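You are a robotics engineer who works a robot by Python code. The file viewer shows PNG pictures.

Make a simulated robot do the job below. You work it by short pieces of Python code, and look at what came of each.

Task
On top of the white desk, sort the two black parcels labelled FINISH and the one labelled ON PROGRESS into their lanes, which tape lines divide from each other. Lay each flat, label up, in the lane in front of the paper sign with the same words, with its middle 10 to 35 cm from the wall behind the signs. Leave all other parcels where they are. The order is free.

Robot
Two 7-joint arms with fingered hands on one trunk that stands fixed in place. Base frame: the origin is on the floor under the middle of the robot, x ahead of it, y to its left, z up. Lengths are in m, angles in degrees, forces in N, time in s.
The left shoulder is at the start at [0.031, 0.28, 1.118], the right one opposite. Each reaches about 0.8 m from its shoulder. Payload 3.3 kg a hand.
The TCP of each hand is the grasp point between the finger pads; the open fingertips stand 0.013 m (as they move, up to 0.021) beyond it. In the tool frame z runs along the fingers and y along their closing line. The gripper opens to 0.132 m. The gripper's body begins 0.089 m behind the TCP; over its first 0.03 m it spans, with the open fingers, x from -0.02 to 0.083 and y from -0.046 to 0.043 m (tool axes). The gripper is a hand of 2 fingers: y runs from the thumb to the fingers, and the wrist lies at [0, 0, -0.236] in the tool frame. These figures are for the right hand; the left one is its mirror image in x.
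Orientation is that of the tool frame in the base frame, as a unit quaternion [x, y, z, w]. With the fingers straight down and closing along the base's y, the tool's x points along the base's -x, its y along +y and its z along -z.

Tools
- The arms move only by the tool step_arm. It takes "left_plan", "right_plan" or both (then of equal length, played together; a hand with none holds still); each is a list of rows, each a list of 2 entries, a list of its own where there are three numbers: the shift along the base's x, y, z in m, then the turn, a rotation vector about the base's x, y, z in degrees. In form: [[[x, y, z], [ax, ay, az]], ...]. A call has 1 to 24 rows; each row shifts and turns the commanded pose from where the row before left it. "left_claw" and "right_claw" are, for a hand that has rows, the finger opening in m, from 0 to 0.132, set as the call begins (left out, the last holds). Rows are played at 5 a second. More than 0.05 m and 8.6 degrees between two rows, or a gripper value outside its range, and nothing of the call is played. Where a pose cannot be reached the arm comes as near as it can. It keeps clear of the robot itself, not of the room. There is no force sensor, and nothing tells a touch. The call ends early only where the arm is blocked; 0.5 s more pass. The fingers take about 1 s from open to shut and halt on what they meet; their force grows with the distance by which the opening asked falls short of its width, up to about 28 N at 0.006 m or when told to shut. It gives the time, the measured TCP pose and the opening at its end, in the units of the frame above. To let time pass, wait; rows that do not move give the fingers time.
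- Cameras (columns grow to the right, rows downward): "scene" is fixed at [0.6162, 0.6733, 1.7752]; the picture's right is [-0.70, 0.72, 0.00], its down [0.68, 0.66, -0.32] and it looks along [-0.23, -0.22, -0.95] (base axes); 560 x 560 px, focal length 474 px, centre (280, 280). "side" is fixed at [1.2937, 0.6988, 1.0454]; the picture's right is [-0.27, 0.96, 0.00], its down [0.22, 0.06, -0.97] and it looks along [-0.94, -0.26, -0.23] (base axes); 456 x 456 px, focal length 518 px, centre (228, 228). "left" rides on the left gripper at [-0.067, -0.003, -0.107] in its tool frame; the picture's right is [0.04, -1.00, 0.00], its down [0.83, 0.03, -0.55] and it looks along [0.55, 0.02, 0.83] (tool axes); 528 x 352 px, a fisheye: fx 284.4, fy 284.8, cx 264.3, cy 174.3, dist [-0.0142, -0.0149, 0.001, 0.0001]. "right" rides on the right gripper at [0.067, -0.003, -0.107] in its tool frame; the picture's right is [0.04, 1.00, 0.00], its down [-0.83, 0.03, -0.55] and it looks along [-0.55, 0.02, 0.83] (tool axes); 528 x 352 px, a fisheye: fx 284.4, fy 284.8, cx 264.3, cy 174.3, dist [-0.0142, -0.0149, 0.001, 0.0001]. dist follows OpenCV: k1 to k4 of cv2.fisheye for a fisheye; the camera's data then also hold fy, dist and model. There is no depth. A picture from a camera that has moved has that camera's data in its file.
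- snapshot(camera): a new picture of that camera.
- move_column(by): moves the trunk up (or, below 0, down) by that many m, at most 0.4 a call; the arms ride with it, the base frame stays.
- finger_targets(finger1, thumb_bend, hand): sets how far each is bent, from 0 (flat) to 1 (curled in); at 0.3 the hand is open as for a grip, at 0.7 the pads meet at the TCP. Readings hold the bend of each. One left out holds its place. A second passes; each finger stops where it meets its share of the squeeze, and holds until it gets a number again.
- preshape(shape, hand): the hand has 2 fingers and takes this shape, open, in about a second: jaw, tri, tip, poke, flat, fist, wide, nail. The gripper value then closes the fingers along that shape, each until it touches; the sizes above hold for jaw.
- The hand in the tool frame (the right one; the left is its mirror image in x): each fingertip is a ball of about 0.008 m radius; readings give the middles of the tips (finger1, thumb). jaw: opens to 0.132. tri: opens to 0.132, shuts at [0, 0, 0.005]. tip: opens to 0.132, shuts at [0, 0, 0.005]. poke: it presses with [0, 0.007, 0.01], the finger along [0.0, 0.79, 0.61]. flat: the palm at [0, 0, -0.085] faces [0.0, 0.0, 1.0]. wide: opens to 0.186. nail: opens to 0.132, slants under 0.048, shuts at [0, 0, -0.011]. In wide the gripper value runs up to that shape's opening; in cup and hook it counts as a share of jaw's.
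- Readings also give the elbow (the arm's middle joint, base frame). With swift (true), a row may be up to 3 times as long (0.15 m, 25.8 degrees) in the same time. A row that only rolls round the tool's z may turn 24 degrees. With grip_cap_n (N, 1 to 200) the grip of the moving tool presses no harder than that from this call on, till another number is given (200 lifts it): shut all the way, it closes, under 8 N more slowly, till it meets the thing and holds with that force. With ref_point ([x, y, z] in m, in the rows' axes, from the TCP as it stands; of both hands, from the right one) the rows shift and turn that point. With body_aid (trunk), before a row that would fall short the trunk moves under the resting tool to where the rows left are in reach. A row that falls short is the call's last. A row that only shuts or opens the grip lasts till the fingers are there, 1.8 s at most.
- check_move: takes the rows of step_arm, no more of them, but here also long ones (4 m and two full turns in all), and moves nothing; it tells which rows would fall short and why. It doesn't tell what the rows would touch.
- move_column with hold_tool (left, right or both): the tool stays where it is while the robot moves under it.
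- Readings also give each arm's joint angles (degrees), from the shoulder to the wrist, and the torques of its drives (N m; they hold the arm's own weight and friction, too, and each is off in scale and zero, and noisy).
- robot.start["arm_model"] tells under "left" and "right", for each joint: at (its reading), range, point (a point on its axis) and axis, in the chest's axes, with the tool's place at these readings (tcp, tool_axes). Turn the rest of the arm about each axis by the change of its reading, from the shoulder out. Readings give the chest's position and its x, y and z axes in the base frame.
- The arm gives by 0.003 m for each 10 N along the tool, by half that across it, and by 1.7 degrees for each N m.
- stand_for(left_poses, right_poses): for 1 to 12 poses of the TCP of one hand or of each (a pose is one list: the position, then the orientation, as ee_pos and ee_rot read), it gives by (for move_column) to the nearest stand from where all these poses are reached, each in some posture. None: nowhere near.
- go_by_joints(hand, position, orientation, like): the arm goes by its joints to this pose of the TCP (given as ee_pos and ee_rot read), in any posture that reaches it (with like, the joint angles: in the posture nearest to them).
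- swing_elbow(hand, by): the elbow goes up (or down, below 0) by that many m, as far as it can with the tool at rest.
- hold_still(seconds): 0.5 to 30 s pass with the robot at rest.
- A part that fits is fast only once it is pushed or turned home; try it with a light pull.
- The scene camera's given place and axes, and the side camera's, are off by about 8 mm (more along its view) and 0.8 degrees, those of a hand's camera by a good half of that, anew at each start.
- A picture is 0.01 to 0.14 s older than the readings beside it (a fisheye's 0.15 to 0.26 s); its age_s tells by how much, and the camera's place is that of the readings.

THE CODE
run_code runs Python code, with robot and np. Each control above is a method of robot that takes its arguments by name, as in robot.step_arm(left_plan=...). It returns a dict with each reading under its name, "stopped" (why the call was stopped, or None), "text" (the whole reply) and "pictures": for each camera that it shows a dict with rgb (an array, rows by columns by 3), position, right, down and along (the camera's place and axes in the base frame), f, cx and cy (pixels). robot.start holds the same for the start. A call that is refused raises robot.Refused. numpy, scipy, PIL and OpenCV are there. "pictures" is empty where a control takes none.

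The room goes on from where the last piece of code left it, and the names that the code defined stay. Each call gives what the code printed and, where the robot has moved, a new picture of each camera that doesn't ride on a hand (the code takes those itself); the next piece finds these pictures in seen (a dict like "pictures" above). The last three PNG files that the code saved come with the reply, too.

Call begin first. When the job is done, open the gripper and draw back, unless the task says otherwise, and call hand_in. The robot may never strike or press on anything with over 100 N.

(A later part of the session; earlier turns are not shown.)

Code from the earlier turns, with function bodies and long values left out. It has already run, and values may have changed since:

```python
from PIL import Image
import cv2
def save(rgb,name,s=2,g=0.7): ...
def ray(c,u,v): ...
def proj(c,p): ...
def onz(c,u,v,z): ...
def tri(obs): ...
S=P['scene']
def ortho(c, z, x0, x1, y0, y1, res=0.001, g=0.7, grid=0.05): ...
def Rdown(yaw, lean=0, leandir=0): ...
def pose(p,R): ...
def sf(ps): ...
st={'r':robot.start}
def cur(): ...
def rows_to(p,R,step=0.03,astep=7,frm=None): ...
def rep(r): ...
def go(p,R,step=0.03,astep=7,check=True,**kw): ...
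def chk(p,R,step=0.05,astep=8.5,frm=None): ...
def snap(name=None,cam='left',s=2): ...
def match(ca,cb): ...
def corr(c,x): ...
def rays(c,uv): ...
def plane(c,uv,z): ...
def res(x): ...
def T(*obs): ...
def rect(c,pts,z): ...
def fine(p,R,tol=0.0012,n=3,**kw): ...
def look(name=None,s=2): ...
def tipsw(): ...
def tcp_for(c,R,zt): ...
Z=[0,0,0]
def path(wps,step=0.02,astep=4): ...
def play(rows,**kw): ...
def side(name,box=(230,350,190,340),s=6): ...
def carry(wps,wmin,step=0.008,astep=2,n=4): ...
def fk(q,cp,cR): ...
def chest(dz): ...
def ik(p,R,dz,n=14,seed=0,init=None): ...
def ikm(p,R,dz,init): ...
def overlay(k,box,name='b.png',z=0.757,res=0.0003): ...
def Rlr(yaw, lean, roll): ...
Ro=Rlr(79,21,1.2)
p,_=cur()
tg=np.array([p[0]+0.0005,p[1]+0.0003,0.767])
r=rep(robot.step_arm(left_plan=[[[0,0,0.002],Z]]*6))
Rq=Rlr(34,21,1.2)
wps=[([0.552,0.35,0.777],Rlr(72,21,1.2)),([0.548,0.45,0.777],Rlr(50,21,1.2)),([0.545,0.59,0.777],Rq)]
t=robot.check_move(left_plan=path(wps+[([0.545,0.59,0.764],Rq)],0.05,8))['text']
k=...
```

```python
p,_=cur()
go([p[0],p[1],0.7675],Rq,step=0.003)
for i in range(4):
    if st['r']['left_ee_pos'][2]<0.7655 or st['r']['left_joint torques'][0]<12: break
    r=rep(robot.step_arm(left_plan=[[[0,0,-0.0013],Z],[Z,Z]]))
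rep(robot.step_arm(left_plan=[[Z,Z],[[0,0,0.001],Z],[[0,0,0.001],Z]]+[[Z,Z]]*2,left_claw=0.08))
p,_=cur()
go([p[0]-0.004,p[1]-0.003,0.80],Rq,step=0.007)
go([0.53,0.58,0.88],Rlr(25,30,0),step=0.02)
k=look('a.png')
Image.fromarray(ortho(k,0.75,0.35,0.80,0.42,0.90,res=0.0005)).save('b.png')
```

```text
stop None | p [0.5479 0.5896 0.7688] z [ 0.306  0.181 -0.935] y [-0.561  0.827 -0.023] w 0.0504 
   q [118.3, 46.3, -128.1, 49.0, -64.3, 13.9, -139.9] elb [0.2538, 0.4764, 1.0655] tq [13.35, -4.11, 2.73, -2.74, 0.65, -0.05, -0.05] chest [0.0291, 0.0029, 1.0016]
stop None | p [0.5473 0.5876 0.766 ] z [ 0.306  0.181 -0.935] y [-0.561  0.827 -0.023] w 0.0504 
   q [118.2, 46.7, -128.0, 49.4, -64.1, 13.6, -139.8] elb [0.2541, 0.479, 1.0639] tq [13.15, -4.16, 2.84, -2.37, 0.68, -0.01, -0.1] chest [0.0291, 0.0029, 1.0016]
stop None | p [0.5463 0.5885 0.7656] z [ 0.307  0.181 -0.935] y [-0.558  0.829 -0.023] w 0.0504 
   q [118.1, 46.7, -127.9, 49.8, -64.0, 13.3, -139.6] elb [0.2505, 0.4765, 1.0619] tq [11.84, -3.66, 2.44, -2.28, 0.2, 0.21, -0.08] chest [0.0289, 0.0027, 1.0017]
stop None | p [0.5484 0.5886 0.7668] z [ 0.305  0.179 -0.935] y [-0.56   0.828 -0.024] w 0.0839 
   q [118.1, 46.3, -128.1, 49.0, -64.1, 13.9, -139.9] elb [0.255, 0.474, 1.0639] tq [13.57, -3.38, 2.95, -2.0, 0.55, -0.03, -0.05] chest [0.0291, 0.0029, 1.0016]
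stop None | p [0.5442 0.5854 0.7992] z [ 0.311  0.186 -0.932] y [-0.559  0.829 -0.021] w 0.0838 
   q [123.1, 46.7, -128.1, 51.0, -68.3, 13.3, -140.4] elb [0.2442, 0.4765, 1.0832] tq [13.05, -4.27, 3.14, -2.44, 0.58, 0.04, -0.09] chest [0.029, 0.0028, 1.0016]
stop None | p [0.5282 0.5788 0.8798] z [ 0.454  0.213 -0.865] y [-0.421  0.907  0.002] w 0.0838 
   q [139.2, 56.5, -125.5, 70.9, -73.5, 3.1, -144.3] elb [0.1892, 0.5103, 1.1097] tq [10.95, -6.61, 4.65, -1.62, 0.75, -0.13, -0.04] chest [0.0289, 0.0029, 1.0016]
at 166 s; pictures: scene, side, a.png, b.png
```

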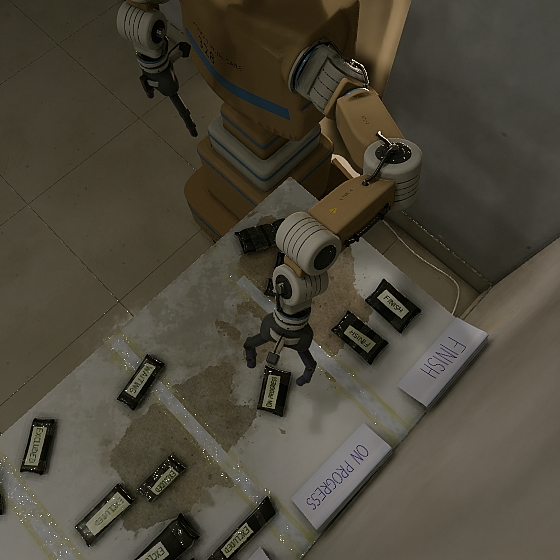

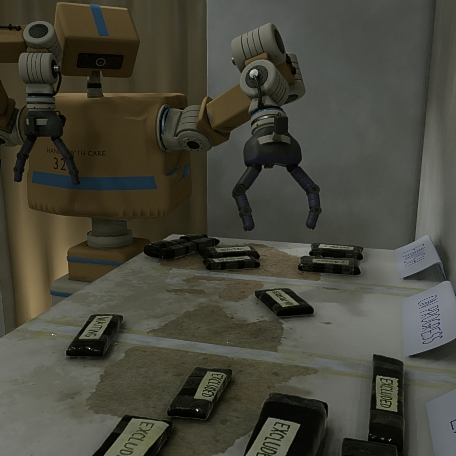

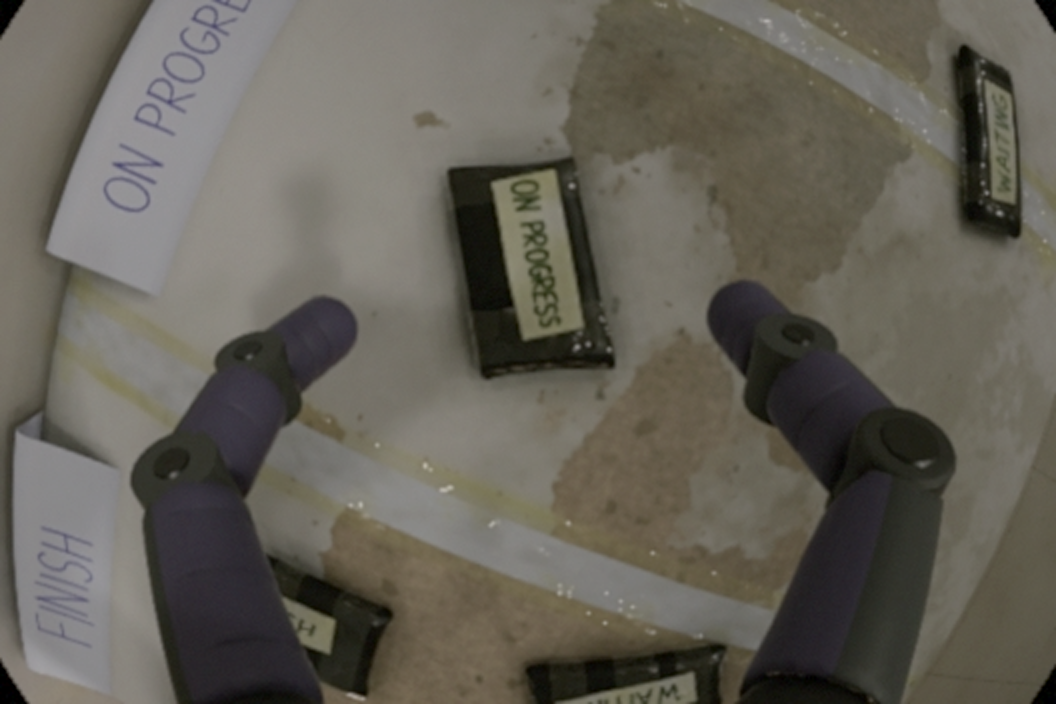

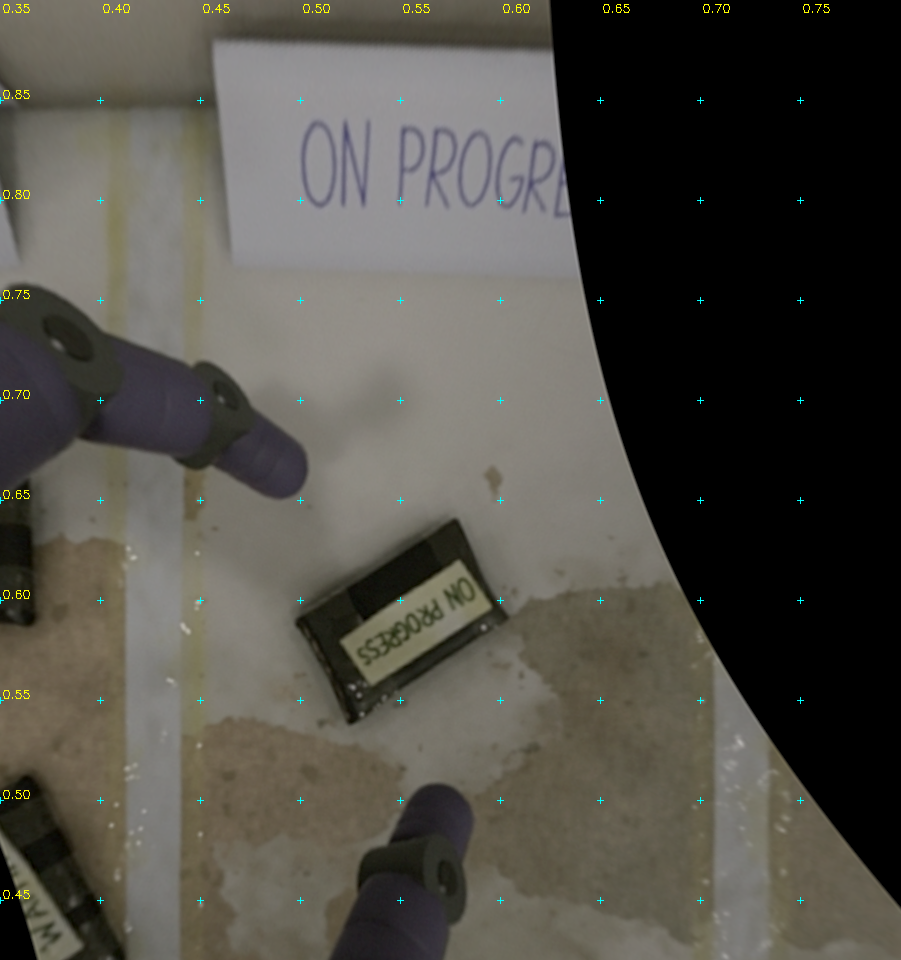

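```python
rep(robot.move_column(by=0.115))
Rh=Rdown(20,25,20)
t=robot.check_move(left_plan=path([([0.47,0.28,1.02],Rh)],0.05,8))['text'];print(t)
if t.startswith('every'): go([0.47,0.28,1.02],Rh,step=0.03,left_claw=0.132)
r=robot.hold_still(seconds=3); rep(r)
S2=robot.snapshot(camera='scene')['pictures']['scene']
Image.fromarray(ortho(S2,0.755,0.05,1.0,0.15,0.95,res=0.0008)).save('map.png')
a=cv2.cvtColor(S['rgb'],cv2.COLOR_RGB2GRAY);b=cv2.cvtColor(S2['rgb'],cv2.COLOR_RGB2GRAY)
save(np.stack([a,b,b],-1),'a.png',2)
k=look('b.png')
```

```text
stop None | p [0.529  0.5787 0.9943] z [ 0.45   0.212 -0.868] y [-0.421  0.907  0.003] w 0.0838 
   q [122.2, 55.8, -102.9, 60.7, -81.4, -5.9, -152.9] elb [0.1956, 0.5078, 1.1994] tq [12.13, -4.88, 4.31, -0.25, 0.72, -0.04, -0.03] chest [0.0157, 0.0022, 1.1156]
every row is in reach
left fingertips at the last pose, as now bent (base frame): [[0.456, 0.326, 1.017], [0.489, 0.235, 1.017]]
stop None | p [0.4698 0.28   1.0225] z [ 0.396  0.141 -0.908] y [-0.34   0.94  -0.002] w 0.1314 
   q [143.6, 27.3, -121.4, 105.7, -74.4, 15.7, -88.6] elb [0.2159, 0.3912, 1.316] tq [10.94, -2.03, 3.42, -3.37, 0.09, -0.18, -0.08] chest [0.0145, 0.0022, 1.1182]
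stop None | p [0.4697 0.28   1.0225] z [ 0.396  0.141 -0.908] y [-0.34   0.94  -0.002] w 0.1314 
   q [143.6, 27.3, -121.4, 105.7, -74.4, 15.7, -88.6] elb [0.2159, 0.3912, 1.316] tq [11.0, -1.52, 3.68, -3.27, 0.1, -0.23, -0.07] chest [0.0145, 0.0021, 1.1182]
at 175 s; pictures: scene, side, map.png, a.png, b.png
```

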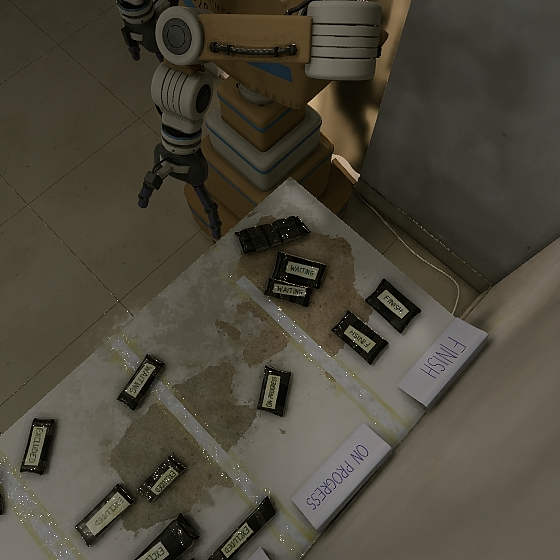

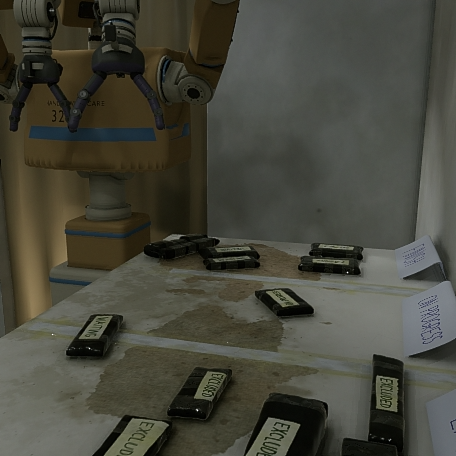

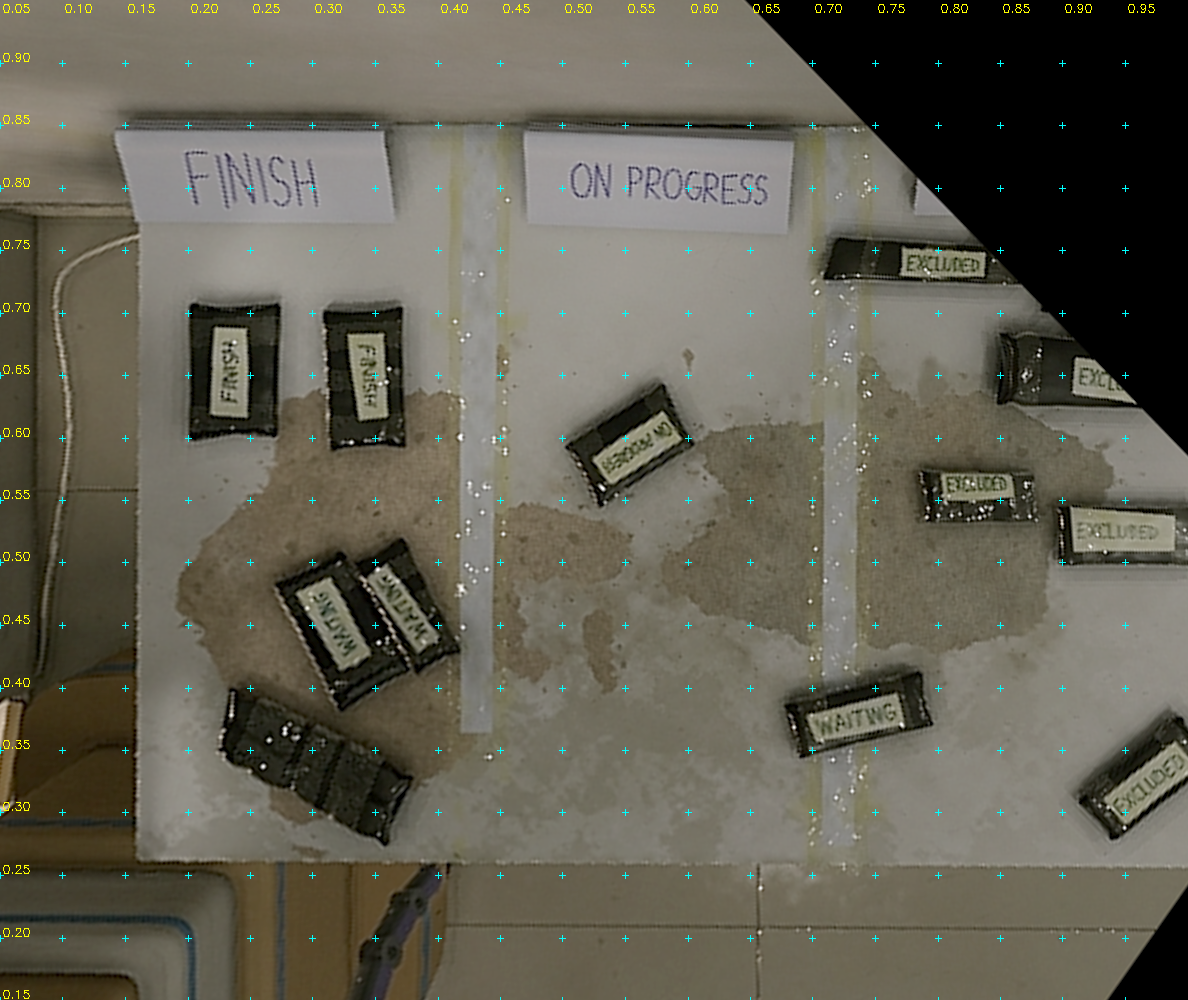

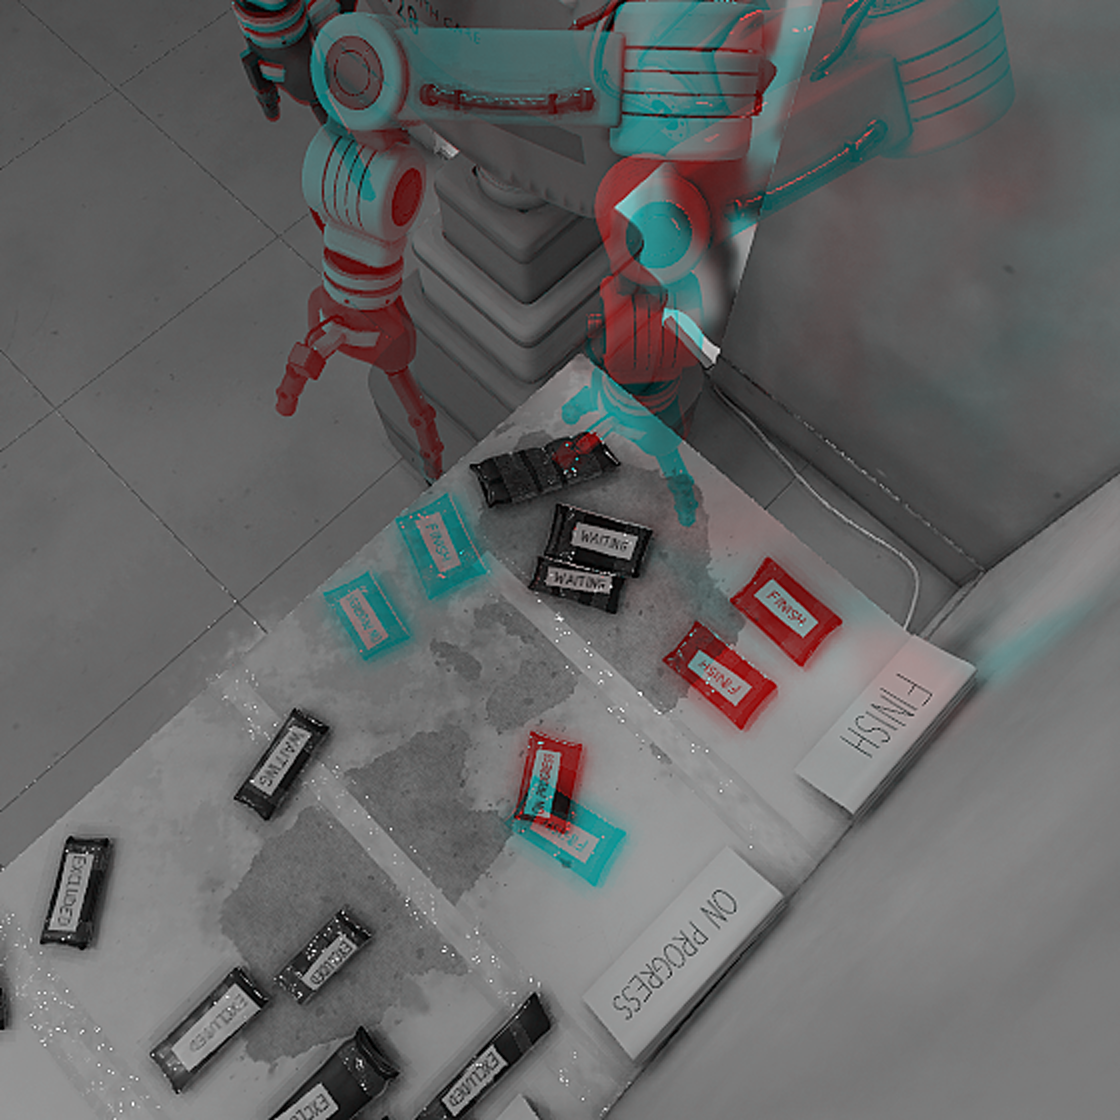

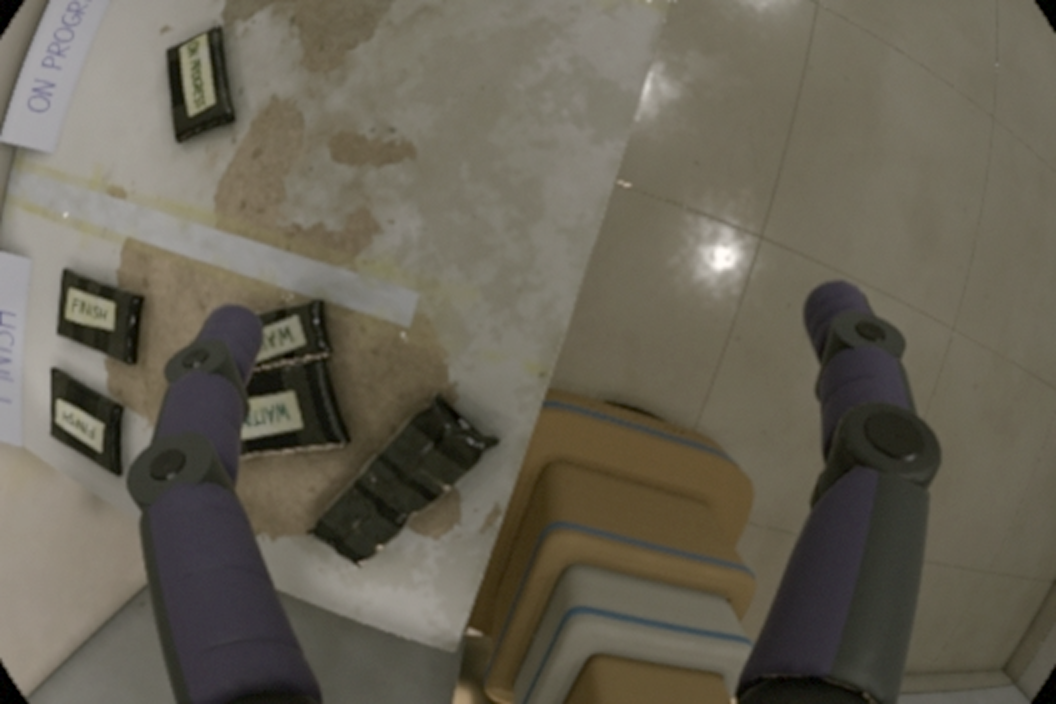

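Request:
hand_in()

```text
Handed in.
```

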